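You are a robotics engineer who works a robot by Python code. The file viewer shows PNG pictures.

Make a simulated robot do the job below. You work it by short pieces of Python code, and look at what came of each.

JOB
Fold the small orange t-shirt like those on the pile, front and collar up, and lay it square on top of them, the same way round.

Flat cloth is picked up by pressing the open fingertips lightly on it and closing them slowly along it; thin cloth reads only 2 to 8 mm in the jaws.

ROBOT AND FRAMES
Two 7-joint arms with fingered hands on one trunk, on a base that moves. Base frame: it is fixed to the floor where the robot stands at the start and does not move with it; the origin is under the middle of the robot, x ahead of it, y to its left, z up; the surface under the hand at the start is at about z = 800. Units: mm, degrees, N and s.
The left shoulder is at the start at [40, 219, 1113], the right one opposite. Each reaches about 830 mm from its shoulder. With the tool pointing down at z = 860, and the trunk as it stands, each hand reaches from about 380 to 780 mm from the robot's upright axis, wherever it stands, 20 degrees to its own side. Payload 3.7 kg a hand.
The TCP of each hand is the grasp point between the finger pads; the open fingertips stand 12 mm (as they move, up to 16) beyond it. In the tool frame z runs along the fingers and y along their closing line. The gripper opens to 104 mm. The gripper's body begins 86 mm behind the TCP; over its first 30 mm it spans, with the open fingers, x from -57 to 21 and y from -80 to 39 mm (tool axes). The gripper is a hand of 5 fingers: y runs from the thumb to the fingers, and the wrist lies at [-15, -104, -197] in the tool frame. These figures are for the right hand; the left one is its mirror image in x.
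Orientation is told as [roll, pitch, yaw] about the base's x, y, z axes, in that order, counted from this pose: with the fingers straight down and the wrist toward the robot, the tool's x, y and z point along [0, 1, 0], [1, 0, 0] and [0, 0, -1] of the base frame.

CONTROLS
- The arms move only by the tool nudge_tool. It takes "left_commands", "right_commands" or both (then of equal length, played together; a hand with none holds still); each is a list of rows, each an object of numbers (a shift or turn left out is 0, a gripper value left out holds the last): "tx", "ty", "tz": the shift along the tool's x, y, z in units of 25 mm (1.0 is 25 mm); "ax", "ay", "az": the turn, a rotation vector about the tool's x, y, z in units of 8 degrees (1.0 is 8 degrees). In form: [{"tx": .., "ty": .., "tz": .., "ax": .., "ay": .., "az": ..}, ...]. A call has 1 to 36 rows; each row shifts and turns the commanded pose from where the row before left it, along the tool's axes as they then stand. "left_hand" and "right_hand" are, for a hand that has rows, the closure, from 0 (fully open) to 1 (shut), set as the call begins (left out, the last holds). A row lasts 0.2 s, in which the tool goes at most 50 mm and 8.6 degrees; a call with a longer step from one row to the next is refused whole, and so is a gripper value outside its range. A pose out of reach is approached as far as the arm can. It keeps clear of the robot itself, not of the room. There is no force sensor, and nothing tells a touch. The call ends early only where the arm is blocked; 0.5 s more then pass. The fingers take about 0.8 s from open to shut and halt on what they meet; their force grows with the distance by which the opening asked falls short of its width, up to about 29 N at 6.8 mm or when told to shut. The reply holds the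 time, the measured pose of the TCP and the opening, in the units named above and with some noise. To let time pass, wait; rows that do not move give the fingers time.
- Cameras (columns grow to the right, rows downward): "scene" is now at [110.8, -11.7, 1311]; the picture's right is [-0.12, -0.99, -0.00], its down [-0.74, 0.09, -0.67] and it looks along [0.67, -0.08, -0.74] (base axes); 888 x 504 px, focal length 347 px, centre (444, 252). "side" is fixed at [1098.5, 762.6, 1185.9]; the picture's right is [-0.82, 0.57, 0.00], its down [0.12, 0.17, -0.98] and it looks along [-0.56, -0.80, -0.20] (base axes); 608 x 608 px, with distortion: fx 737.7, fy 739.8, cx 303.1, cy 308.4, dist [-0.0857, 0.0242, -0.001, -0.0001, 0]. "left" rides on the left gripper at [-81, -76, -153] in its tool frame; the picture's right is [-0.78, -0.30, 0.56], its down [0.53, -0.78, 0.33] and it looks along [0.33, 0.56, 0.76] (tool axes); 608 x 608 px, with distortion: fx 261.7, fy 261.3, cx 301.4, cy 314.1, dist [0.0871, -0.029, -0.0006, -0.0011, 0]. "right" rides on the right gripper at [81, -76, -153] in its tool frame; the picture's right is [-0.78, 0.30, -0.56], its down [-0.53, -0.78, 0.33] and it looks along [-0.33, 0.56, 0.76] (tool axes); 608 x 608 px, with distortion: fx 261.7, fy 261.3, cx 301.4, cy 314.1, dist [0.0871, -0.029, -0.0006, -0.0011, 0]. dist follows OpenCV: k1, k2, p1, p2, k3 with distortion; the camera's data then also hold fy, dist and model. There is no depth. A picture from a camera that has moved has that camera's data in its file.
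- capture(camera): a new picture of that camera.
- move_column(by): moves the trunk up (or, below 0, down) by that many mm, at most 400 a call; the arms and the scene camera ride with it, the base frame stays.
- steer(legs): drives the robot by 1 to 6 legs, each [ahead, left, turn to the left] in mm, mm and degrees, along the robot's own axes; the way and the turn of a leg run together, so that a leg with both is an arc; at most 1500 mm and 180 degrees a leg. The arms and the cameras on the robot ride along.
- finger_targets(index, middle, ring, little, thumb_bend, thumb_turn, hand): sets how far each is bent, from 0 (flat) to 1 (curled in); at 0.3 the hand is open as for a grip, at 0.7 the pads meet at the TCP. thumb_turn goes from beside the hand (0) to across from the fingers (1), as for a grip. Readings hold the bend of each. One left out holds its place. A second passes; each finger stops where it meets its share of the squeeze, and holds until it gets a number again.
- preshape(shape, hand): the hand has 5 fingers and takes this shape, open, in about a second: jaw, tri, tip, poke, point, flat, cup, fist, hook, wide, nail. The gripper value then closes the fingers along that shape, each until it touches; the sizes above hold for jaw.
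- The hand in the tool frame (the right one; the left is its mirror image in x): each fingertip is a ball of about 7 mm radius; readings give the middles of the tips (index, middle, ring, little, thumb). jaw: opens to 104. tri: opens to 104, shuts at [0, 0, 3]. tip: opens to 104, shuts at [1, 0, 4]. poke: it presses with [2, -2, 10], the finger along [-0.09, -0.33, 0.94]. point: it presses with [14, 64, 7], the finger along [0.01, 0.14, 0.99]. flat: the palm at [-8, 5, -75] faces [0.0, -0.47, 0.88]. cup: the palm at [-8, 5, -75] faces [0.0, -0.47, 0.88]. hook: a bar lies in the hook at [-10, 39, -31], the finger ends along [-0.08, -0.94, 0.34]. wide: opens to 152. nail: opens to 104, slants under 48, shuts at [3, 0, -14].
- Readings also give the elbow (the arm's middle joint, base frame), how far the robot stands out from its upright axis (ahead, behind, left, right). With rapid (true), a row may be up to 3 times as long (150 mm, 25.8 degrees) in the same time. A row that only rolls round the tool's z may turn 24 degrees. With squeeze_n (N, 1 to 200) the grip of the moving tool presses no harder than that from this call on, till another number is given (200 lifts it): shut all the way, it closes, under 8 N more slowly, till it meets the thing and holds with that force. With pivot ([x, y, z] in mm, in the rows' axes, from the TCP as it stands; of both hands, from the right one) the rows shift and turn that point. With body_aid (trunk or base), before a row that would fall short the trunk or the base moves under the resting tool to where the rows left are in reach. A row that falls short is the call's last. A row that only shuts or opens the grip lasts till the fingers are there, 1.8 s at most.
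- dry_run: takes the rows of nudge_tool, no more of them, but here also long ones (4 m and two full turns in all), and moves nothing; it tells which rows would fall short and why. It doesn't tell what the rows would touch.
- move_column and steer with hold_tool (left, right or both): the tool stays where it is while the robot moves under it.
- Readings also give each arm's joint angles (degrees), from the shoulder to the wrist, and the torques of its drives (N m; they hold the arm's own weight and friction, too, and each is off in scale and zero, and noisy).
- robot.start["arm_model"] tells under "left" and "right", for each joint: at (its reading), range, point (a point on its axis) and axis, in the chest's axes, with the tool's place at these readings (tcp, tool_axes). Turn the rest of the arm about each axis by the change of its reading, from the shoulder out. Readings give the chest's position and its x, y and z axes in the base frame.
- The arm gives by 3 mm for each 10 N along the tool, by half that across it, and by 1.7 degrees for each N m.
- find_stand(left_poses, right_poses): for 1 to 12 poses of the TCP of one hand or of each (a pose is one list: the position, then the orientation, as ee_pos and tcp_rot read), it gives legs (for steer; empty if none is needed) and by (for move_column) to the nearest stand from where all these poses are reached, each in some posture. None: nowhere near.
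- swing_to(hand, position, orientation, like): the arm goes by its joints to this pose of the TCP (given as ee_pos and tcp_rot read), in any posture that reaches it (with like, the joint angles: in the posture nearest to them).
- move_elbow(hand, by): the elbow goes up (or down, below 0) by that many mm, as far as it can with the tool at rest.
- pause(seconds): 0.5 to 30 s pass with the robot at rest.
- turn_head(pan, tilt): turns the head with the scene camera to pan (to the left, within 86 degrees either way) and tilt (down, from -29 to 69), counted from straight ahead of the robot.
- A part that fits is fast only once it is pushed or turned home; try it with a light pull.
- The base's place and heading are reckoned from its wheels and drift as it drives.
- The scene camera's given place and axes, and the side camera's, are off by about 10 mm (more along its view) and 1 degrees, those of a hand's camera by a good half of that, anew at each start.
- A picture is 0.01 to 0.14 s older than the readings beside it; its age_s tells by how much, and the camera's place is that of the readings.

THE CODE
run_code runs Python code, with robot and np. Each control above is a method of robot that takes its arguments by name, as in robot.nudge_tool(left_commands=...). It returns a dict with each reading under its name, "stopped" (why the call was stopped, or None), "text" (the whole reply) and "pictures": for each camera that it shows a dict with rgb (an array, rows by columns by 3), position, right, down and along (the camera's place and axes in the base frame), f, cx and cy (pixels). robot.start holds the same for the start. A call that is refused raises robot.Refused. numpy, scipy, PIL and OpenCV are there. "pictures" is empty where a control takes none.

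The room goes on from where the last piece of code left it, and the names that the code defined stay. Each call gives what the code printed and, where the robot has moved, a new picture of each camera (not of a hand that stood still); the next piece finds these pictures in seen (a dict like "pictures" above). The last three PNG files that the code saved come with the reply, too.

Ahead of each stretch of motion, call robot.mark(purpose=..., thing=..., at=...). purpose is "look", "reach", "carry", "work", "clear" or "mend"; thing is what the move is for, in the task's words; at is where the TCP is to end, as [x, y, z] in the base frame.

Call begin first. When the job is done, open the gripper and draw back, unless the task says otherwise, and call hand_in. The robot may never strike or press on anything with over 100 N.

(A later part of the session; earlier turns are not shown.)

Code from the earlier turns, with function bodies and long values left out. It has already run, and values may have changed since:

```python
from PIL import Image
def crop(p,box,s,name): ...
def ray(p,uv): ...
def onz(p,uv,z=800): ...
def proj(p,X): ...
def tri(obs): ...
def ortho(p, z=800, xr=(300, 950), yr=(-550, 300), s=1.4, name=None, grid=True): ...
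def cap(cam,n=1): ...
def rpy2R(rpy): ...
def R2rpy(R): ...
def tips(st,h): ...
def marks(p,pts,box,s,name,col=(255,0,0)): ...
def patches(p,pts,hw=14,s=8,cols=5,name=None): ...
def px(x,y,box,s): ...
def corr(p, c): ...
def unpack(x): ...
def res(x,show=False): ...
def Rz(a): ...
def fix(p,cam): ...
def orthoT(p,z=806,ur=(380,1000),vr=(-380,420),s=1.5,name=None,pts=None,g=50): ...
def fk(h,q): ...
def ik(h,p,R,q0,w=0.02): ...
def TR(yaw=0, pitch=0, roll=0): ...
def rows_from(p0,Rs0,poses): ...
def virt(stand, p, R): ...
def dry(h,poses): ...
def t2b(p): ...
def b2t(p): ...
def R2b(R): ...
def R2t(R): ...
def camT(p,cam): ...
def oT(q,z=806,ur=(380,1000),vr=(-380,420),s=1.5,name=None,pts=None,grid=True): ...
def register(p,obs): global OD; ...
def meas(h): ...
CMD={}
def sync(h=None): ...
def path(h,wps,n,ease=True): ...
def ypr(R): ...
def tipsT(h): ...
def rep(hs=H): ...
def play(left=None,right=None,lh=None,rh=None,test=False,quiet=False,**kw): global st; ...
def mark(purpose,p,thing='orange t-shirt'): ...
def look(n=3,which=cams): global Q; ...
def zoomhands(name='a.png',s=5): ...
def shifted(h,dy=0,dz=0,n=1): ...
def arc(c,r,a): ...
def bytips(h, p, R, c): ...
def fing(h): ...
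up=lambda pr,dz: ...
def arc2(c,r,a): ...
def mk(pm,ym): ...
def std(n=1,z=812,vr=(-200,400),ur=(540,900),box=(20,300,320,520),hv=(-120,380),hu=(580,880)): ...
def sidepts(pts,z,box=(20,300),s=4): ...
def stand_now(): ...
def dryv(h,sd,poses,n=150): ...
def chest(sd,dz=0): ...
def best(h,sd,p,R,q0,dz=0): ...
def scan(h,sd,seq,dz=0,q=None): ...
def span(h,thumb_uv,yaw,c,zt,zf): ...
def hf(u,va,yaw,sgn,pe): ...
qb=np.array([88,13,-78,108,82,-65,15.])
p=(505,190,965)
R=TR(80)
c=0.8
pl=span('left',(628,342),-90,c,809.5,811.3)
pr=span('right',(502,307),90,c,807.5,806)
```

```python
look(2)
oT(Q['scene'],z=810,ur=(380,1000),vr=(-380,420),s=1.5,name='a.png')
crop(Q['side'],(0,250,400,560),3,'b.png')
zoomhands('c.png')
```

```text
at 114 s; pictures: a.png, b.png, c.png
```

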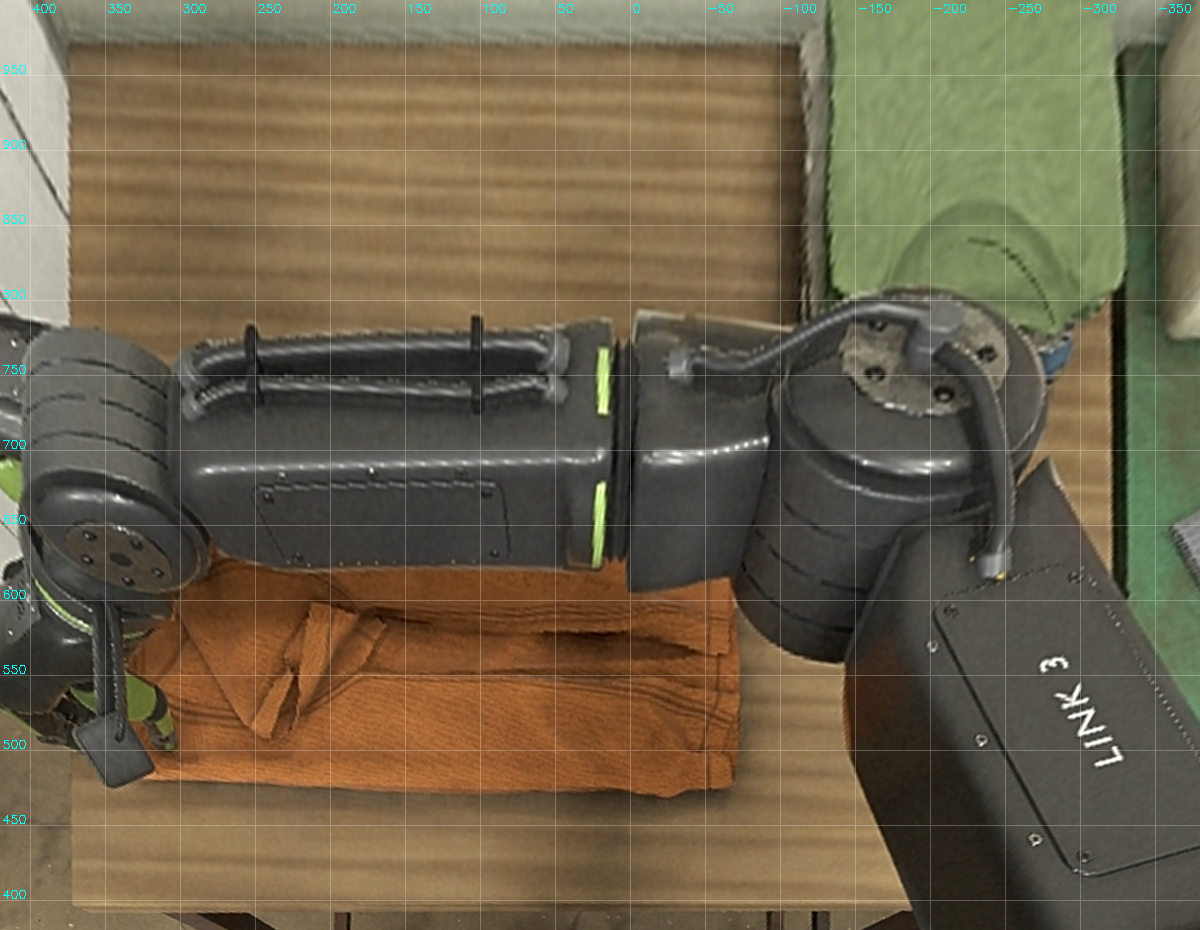

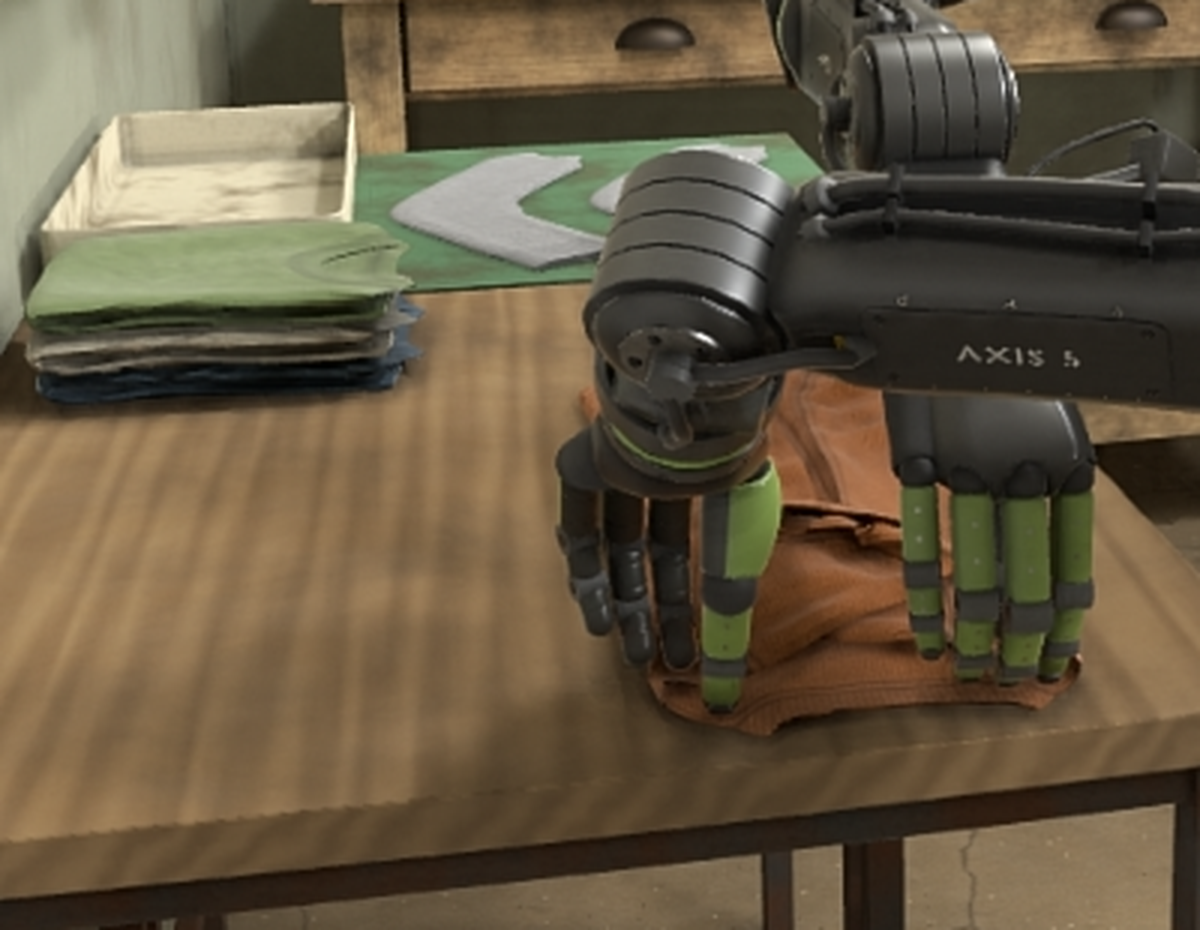

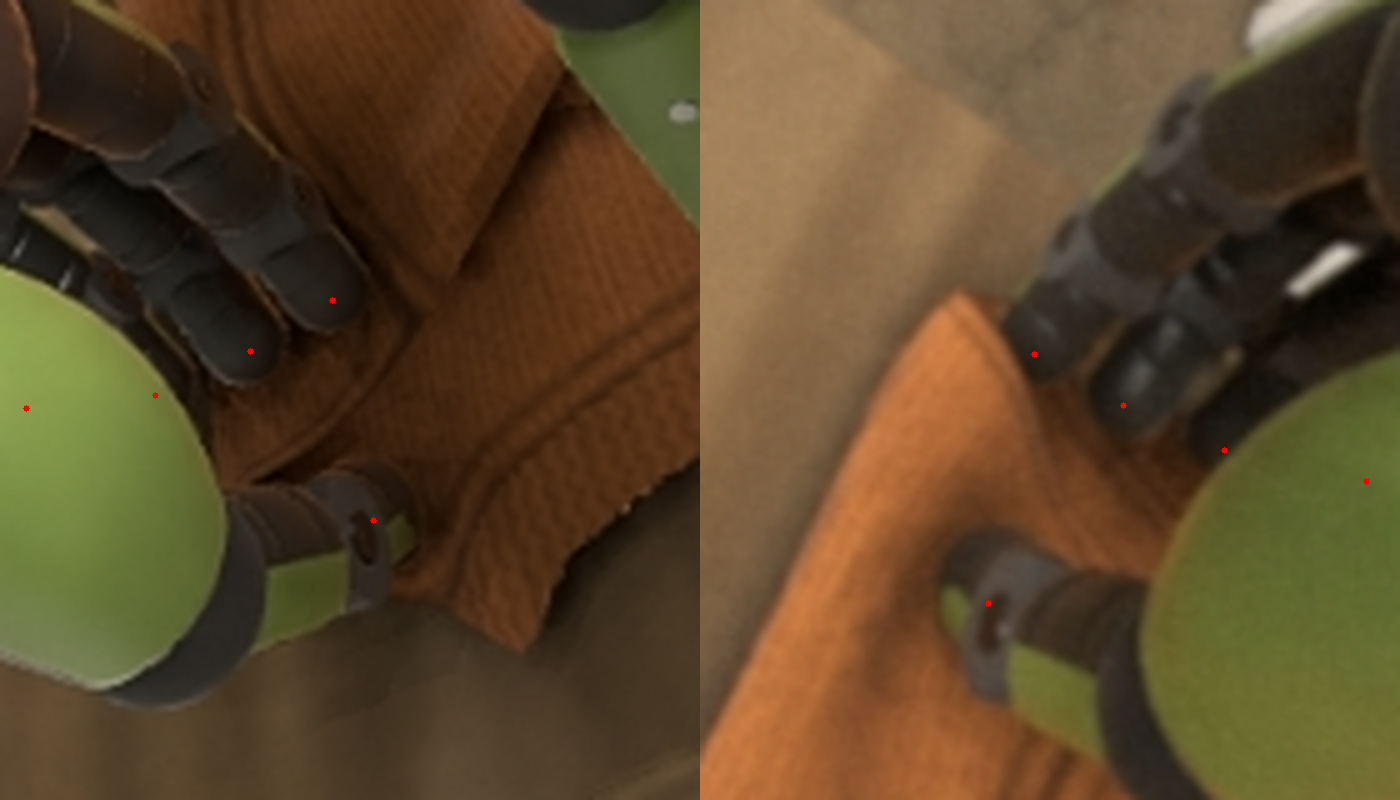

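```python
mark('reach',(565,324.5,810))
play(shifted('left',0,-1.7,1),shifted('right',0,-3.5,1))
look(2)
crop(Q['side'],(150,380,400,520),5,'b.png')
zoomhands('c.png')
```

```text
left at [628.4 324.2 814.3] ypr [-89.8   3.8   0.4] err [ 0.4 -0.7  1.7] gap 20.4 bend [0.62, 0.62, 0.62, 0.62, 0.62, 1.0] 
   tipz [811.3 811.2 814.3 828.4 810.2] tips [[-6.0, 16.7, 4.1], [10.7, 16.9, 4.3], [28.4, 18.0, 1.4], [43.2, 20.7, -12.5], [-0.7, -17.7, 2.9]] 
   tq [12.04, 5.64, 6.42, 1.11, 0.33, 0.18, -0.05] q [56.0, 56.5, -59.3, 85.4, 109.8, -73.6, -70.9]
right at [501.6 324.8 808.8] ypr [89.9 -1.6  0.1] err [-0.4  0.3  1.6] gap 20.7 bend [0.62, 0.62, 0.62, 0.62, 0.62, 1.0] 
   tipz [804.2 804.6 808.3 820.2 806.8] tips [[5.9, 16.5, 4.2], [-10.3, 17.1, 3.7], [-26.9, 18.0, 0.0], [-44.0, 19.7, -12.0], [0.5, -18.3, 2.5]] 
   tq [11.93, -1.89, 5.36, 0.91, 0.01, 0.28, -0.08] q [74.9, -11.3, -92.9, 77.9, 76.2, -51.6, -1.0]
at 114 s; pictures: scene, side, b.png, c.png
```

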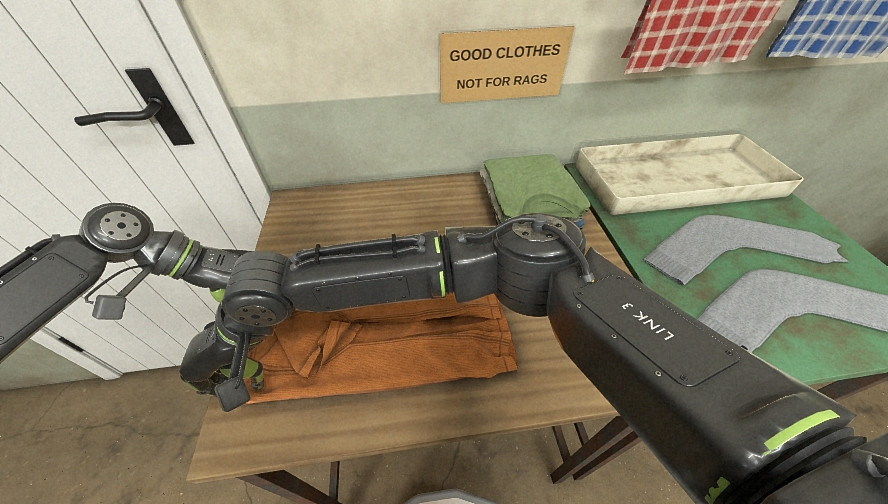

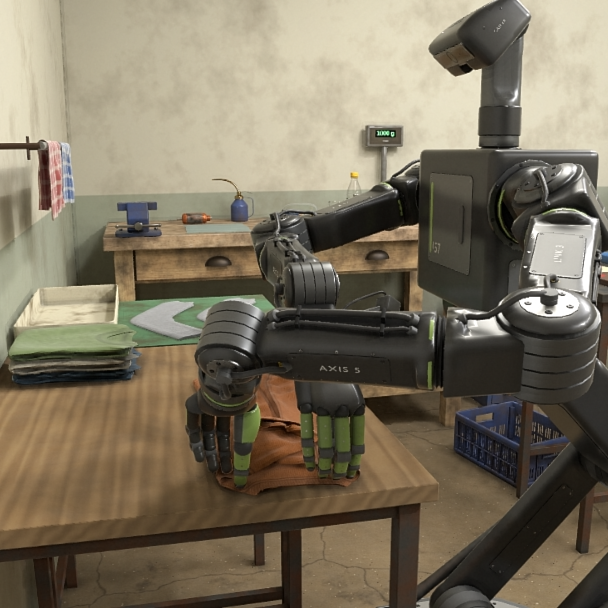

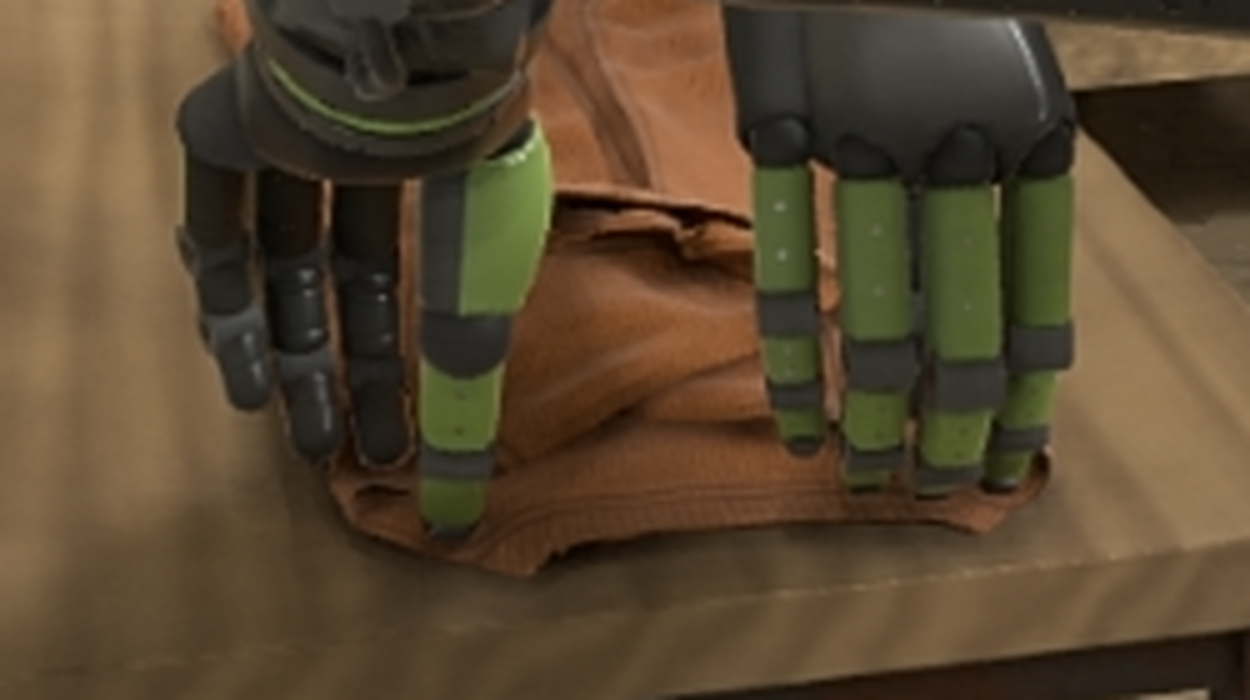

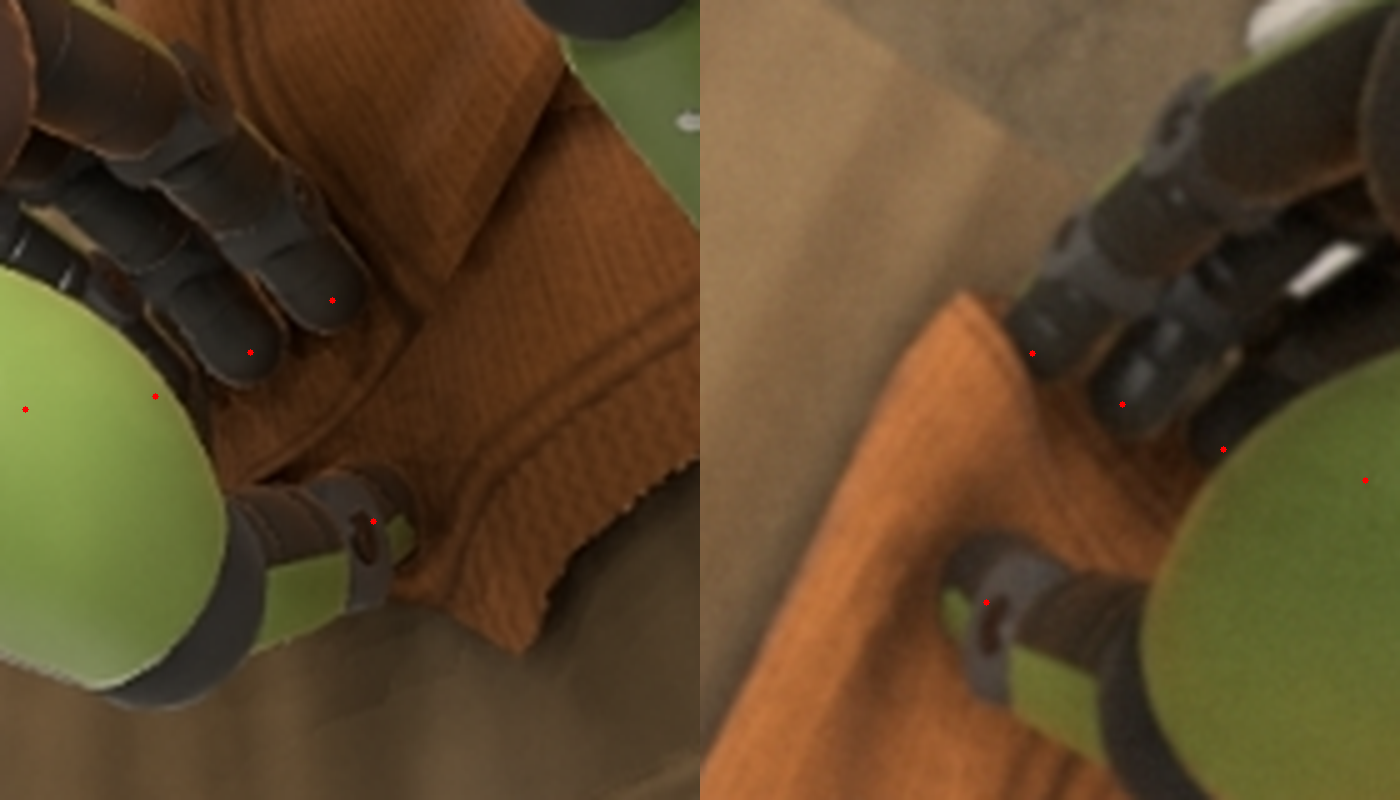

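```python
mark('work',(565,321,840))
play(shifted('left',3,-0.3,2),shifted('right',-3,-0.3,2),lh=0.9,rh=0.9)
play(shifted('left',3,0,2),shifted('right',-3,0,2),lh=1.0,rh=1.0)
look(2)
crop(Q['side'],(150,380,400,520),5,'b.png')
zoomhands('c.png')
```

```text
left at [628.3 321.5 812.9] ypr [-89.8   3.8   0.2] err [ 0.3 -0.4  0.4] gap 11.9 bend [0.71, 0.71, 0.69, 0.7, 0.77, 1.0] 
   tipz [812.2 812.3 812.  825.9 814.8] tips [[-7.0, 7.4, 1.2], [10.1, 8.0, 1.2], [28.5, 8.1, 1.5], [42.1, 10.3, -12.2], [0.0, -0.1, -1.9]] 
   tq [12.66, 6.61, 6.74, 1.62, 0.33, 0.27, 0.02] q [55.9, 56.1, -59.4, 85.5, 109.5, -73.4, -70.6]
right at [502.1 321.9 807.3] ypr [89.9 -1.7  0.2] err [0.1 0.4 0.3] gap 11.2 bend [0.7, 0.7, 0.69, 0.69, 0.65, 1.0] 
   tipz [804.  805.  806.1 819.2 807.5] tips [[5.3, 8.4, 3.1], [-10.2, 9.0, 2.0], [-27.4, 7.8, 0.9], [-42.3, 9.1, -12.3], [0.0, -3.9, -0.1]] 
   tq [12.37, -1.1, 5.89, 1.07, -0.3, 0.7, -0.05] q [74.8, -10.8, -93.0, 78.4, 76.1, -51.6, -1.0]
left at [628.7 319.1 813.7] ypr [-89.8   3.7   0.3] err [0.7 0.2 1. ] gap 2.0 bend [0.7, 0.71, 0.71, 0.71, 0.73, 1.0] 
   tipz [811.  812.3 813.9 826.1 816.1] tips [[-6.2, 7.7, 3.2], [11.1, 4.9, 1.8], [27.2, 3.2, 0.1], [42.9, 5.3, -11.9], [1.6, 3.4, -2.2]] 
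   tq [12.33, 6.06, 6.5, 1.94, 0.48, 0.32, 0.04] q [56.0, 55.9, -59.4, 85.8, 109.3, -73.3, -70.1]
right at [502.6 318.9 807.6] ypr [89.9 -1.6  0.2] err [0.6 0.4 0.5] gap 3.7 bend [0.69, 0.71, 0.71, 0.71, 0.7, 1.0] 
   tipz [802.4 805.7 806.3 818.8 807.6] tips [[4.3, 9.6, 4.9], [-11.5, 7.1, 1.7], [-27.5, 3.7, 1.1], [-41.9, 6.5, -11.5], [-0.8, -2.4, 0.1]] 
   tq [12.45, -1.2, 5.28, 1.21, 0.01, 0.33, -0.03] q [74.8, -10.2, -92.9, 79.1, 76.0, -51.5, -0.9]
at 117 s; pictures: scene, right, left, side, b.png, c.png
```

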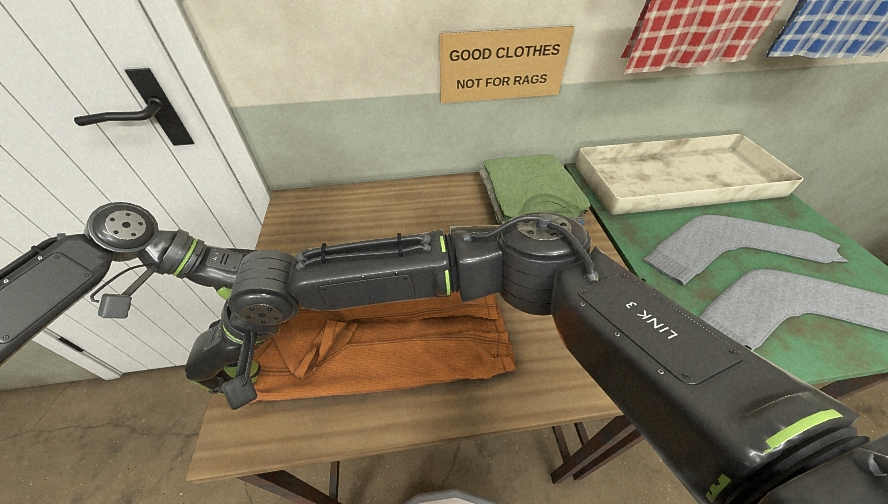

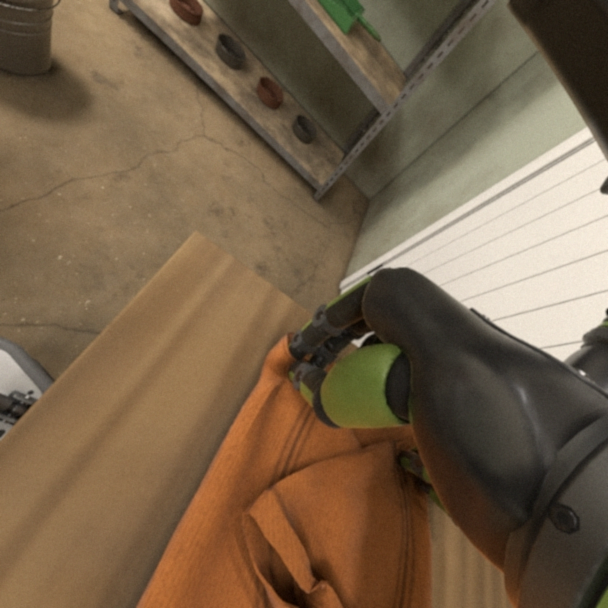

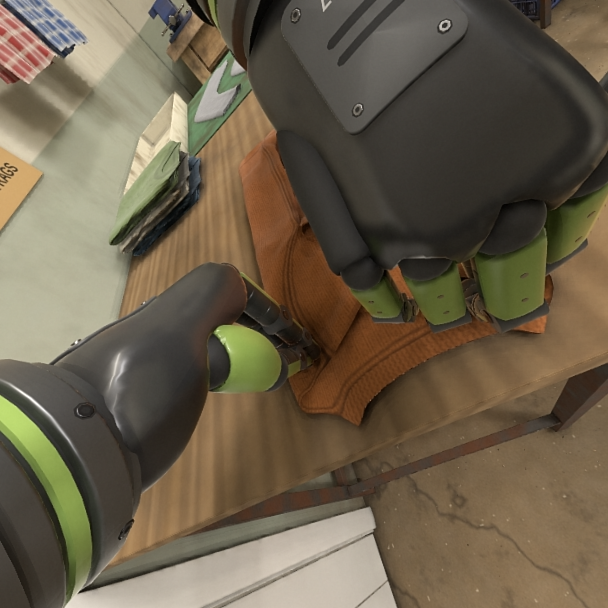

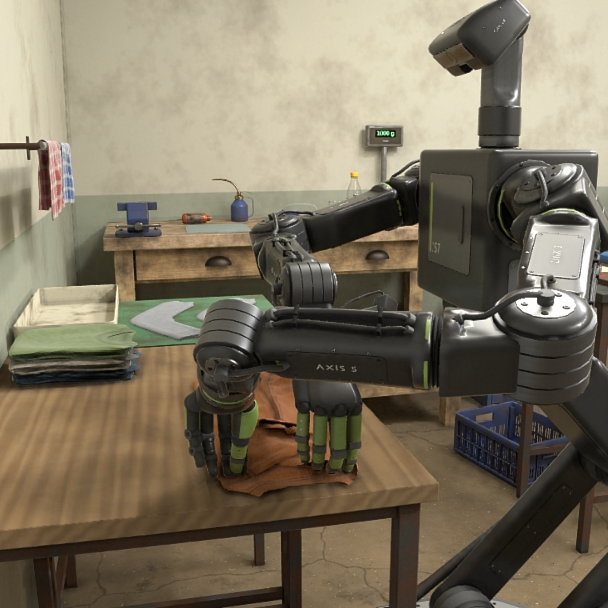

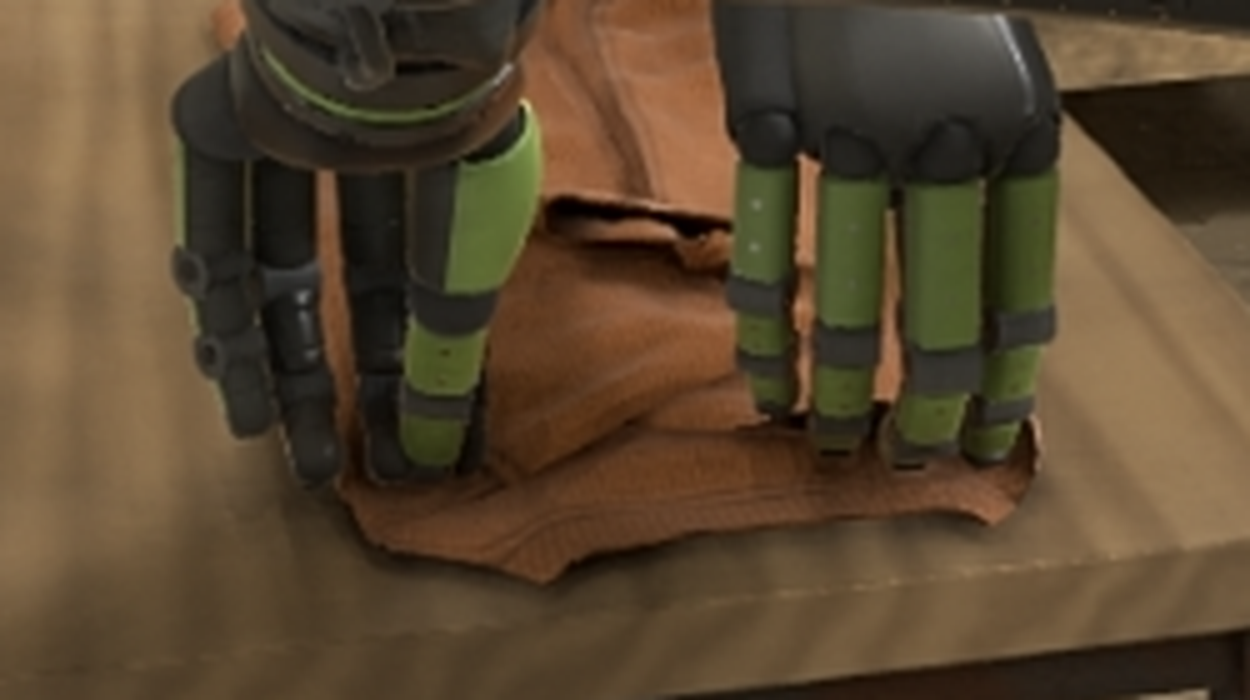

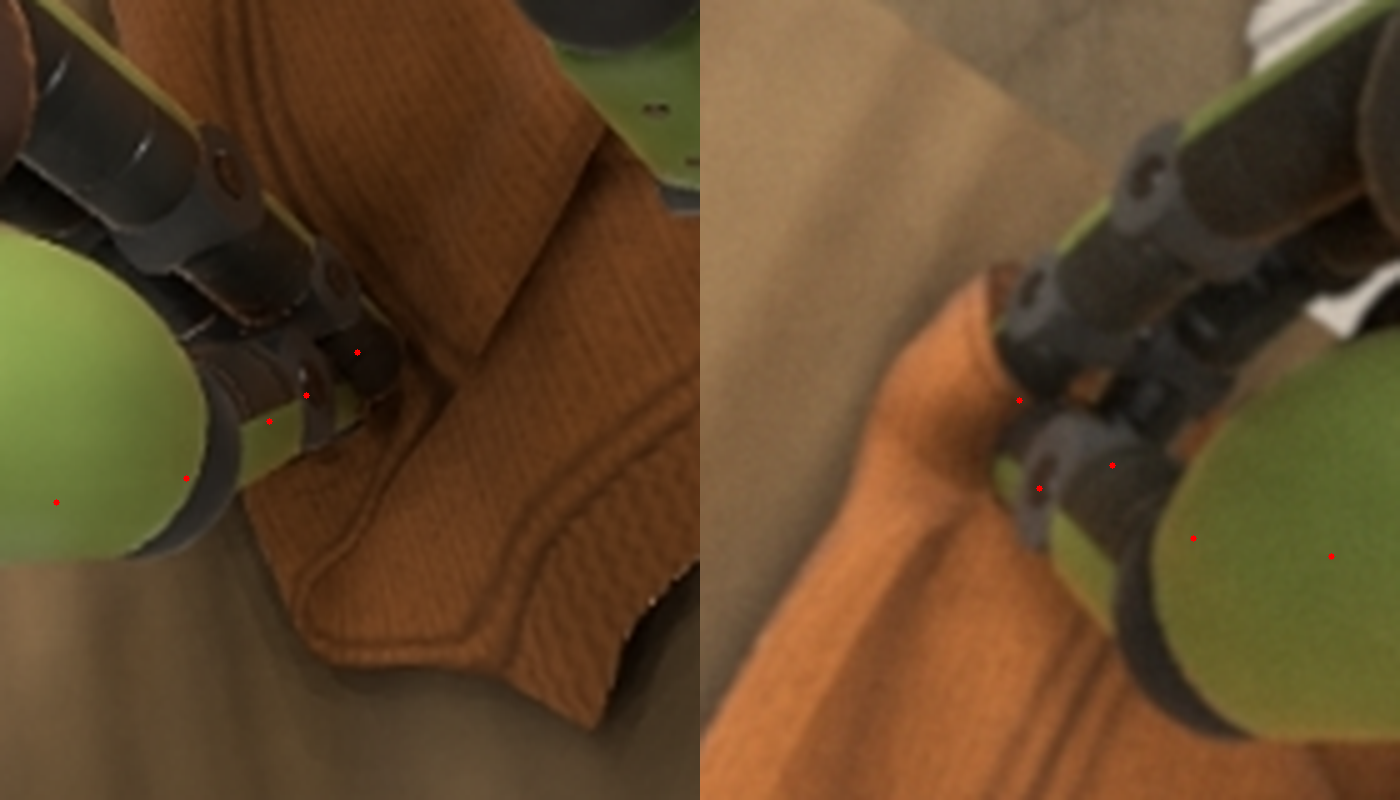

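```python
play(shifted('left',0,18,3),shifted('right',0,18,3))
look(2)
crop(Q['side'],(150,380,400,520),5,'b.png')
zoomhands('c.png')
```

```text
left at [628.5 319.  830.1] ypr [-89.8   3.7   0.2] err [ 0.5  0.1 -0.6] gap 0.0 bend [0.69, 0.71, 0.72, 0.72, 0.7, 1.0] 
   tipz [825.2 826.9 829.9 842.  828.2] tips [[-6.7, 4.0, 5.1], [9.6, 1.4, 3.3], [27.9, -0.4, 0.3], [43.5, 2.3, -11.6], [-0.3, 2.4, 2.1]] 
   tq [14.85, 6.12, 7.82, 1.51, 0.81, 0.23, 0.01] q [57.2, 56.4, -58.8, 86.8, 109.5, -74.6, -68.5]
right at [502.7 318.4 825. ] ypr [89.9 -1.7  0.1] err [ 0.7 -0.1 -0.1] gap 0.0 bend [0.68, 0.7, 0.71, 0.71, 0.72, 1.0] 
   tipz [820.2 821.1 823.1 836.6 824.9] tips [[6.4, 8.0, 4.6], [-12.2, 5.3, 3.7], [-27.4, 2.8, 1.8], [-43.1, 3.0, -11.8], [0.1, -0.3, 0.1]] 
   tq [12.81, -1.83, 6.85, 1.0, 0.0, 0.68, -0.02] q [76.9, -10.0, -92.4, 80.2, 77.3, -52.3, 0.1]
at 124 s; pictures: scene, right, left, side, b.png, c.png
```

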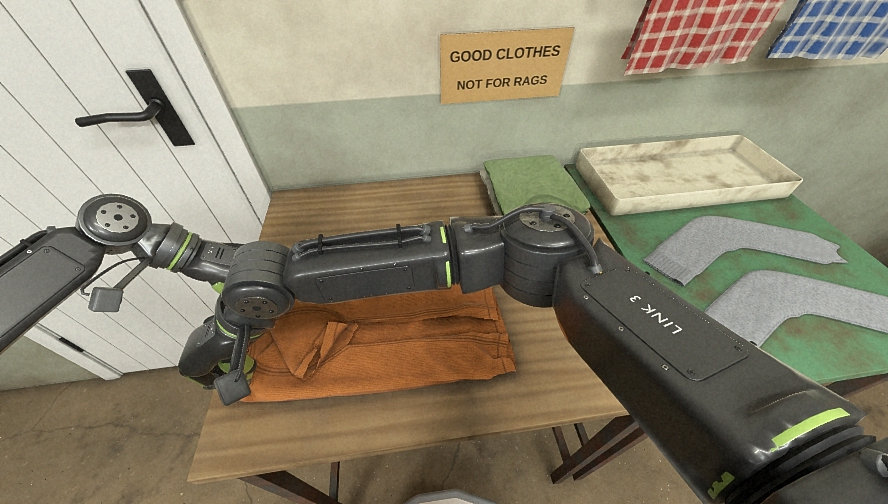

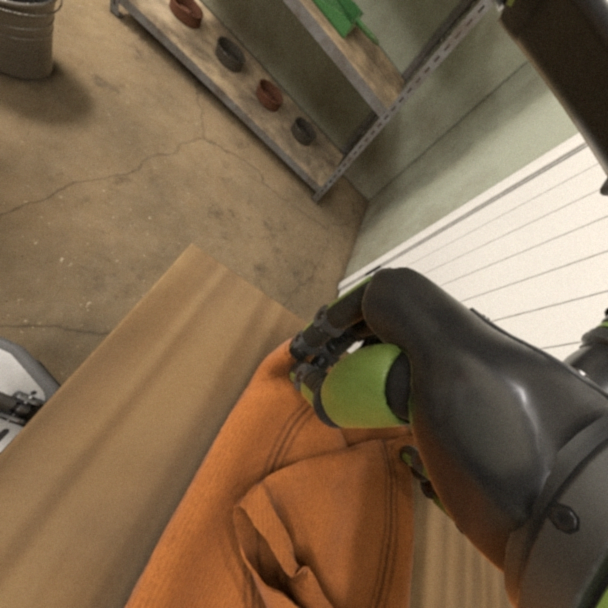

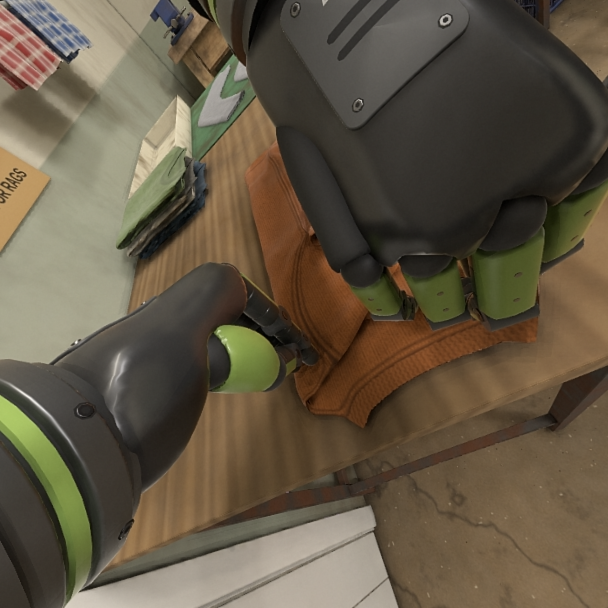

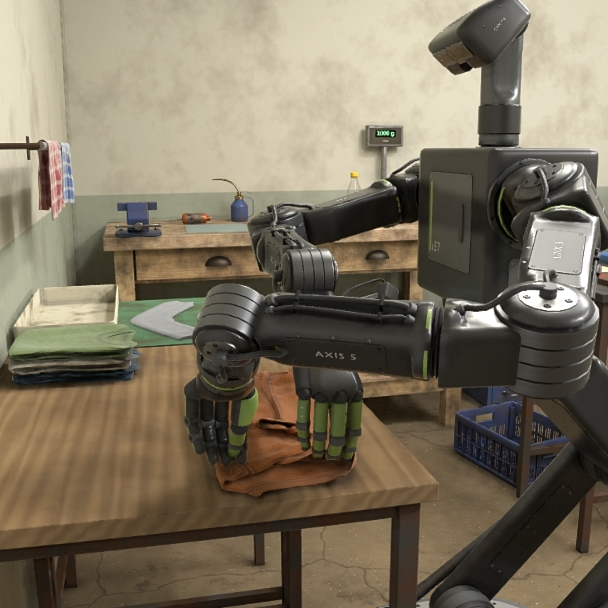

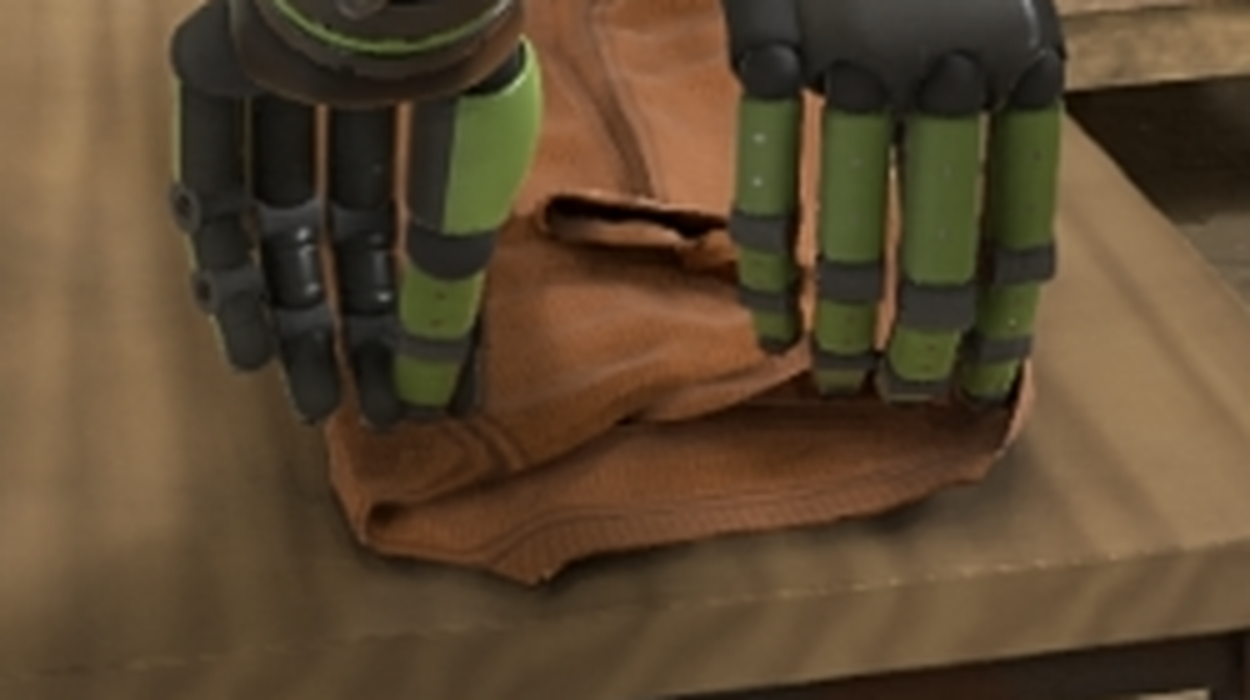

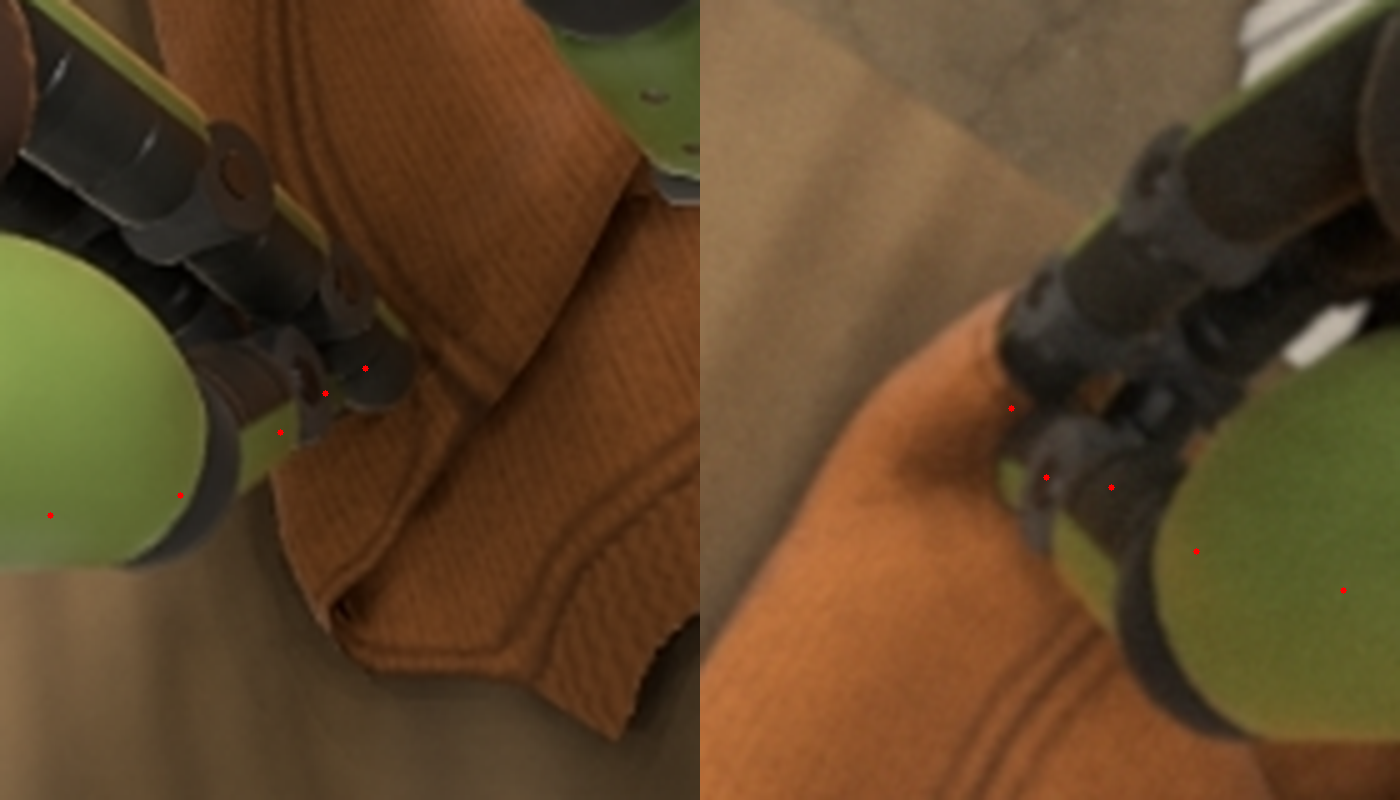

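```python
look(4)
a=oT(Q['left'],z=807,ur=(540,700),vr=(240,400),s=6,pts=tipsT('left'))
b=oT(Q['side'],z=807,ur=(540,700),vr=(240,400),s=6)
Image.fromarray(np.hstack([a,b])).save('a.png')
oT(Q['scene'],z=807,ur=(400,720),vr=(-150,400),s=2.2,name='b.png')
print(tipsT('left').round(1),tipsT('right').round(1))
```

```text
[[621.9 314.7 825.2]
 [638.2 317.5 826.9]
 [656.4 319.5 829.9]
 [672.  317.6 842. ]
 [628.3 316.5 828.2]] [[496.3 326.3 820.2]
 [514.9 323.6 821.1]
 [530.1 321.1 823.1]
 [545.8 321.7 836.6]
 [502.6 318.1 824.9]]
at 127 s; pictures: a.png, b.png
```

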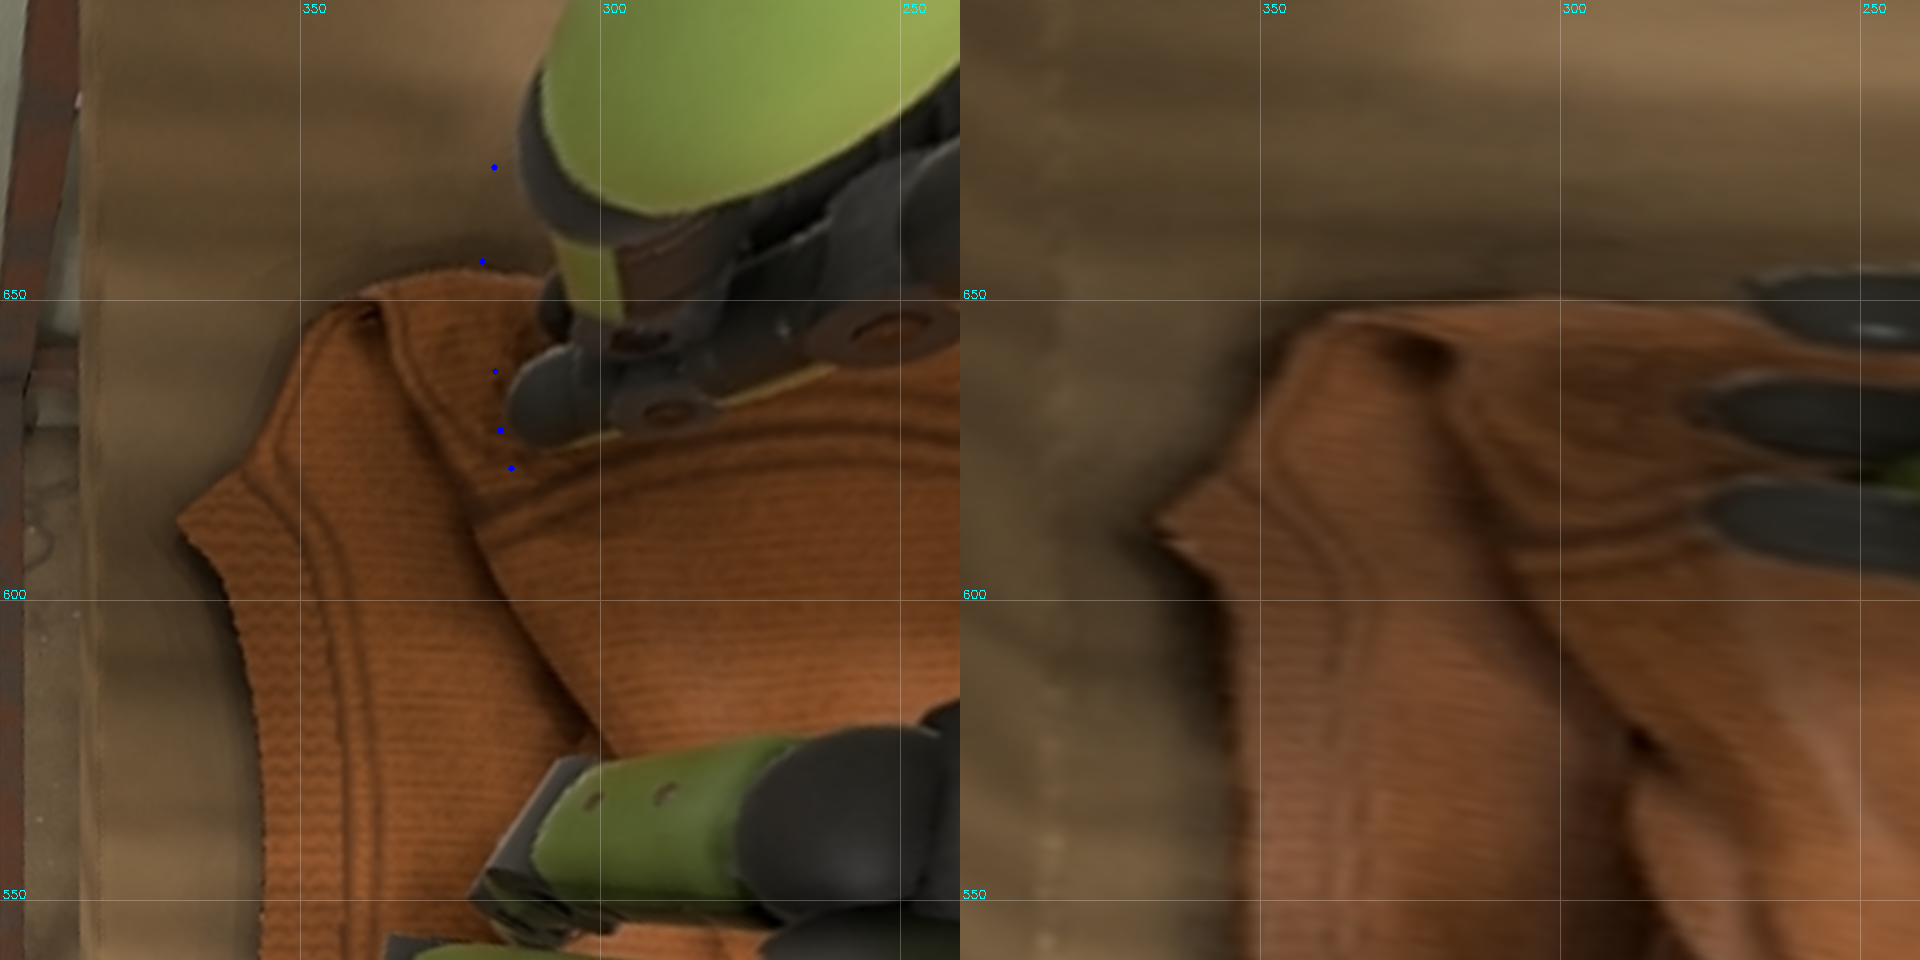

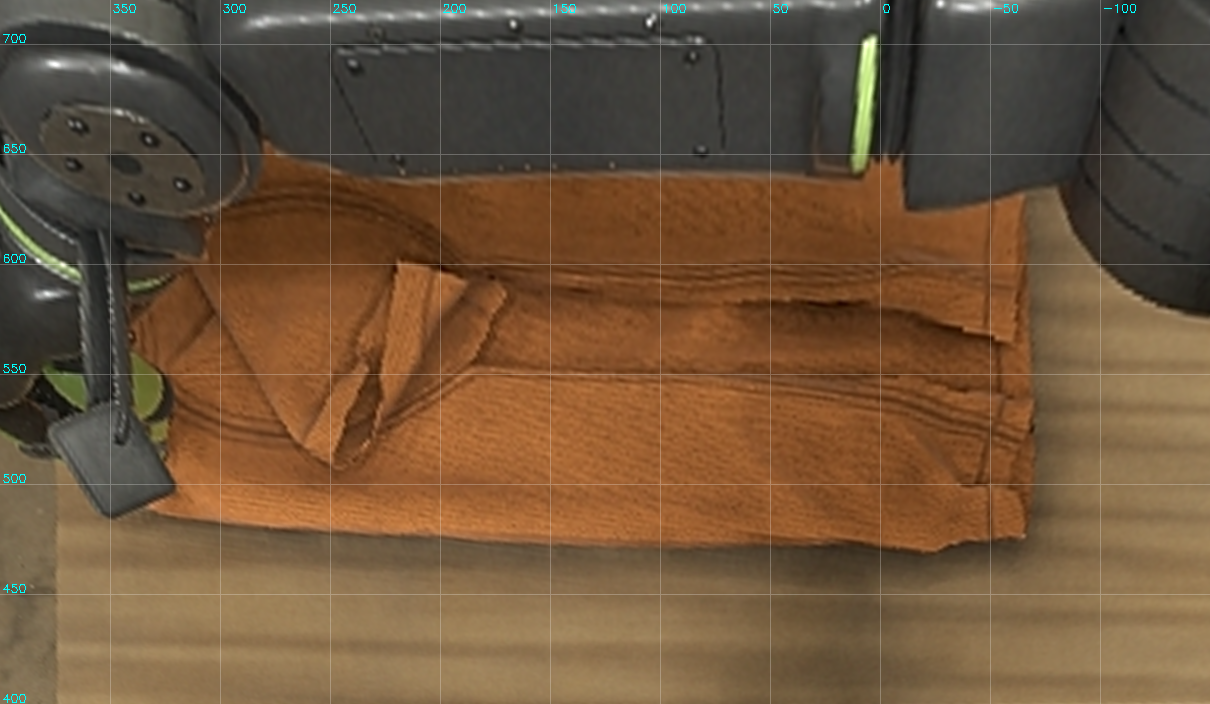

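```python
pl=span('left',(627,346),-90,0.75,808.3,811.3)
print(pl[0].round(1),ypr(pl[1]).round(1))
mark('mend',pl[0])
L=path('left',[(pl[0]+[0,0,14],pl[1])],2,ease=False)+[(pl[0]+[0,0,7],pl[1]),(pl[0]+[0,0,2.5],pl[1]),pl]
play(L,None,lh=0.75)
look(2)
crop(Q['side'],(150,380,400,520),5,'b.png')
zoomhands('c.png')
```

```text
[627.  326.4 813.7] [-90.   5.   0.]
left at [626.9 326.6 813.3] ypr [-89.9   5.2  -0.1] err [-0.1  0.2 -0.4] gap 14.3 bend [0.74, 0.7, 0.6, 0.6, 0.8, 1.0] 
   tipz [816.  813.9 815.5 827.3 822.3] tips [[-6.4, -2.7, -2.9], [11.6, 8.4, 0.1], [26.6, 20.8, -0.4], [43.3, 22.2, -12.1], [2.5, 10.5, -8.1]] 
   tq [13.97, 6.93, 7.63, 2.12, 0.78, 0.31, -0.02] q [54.6, 56.5, -58.2, 84.5, 111.0, -73.9, -72.4]
at 133 s; pictures: scene, left, side, b.png, c.png
```

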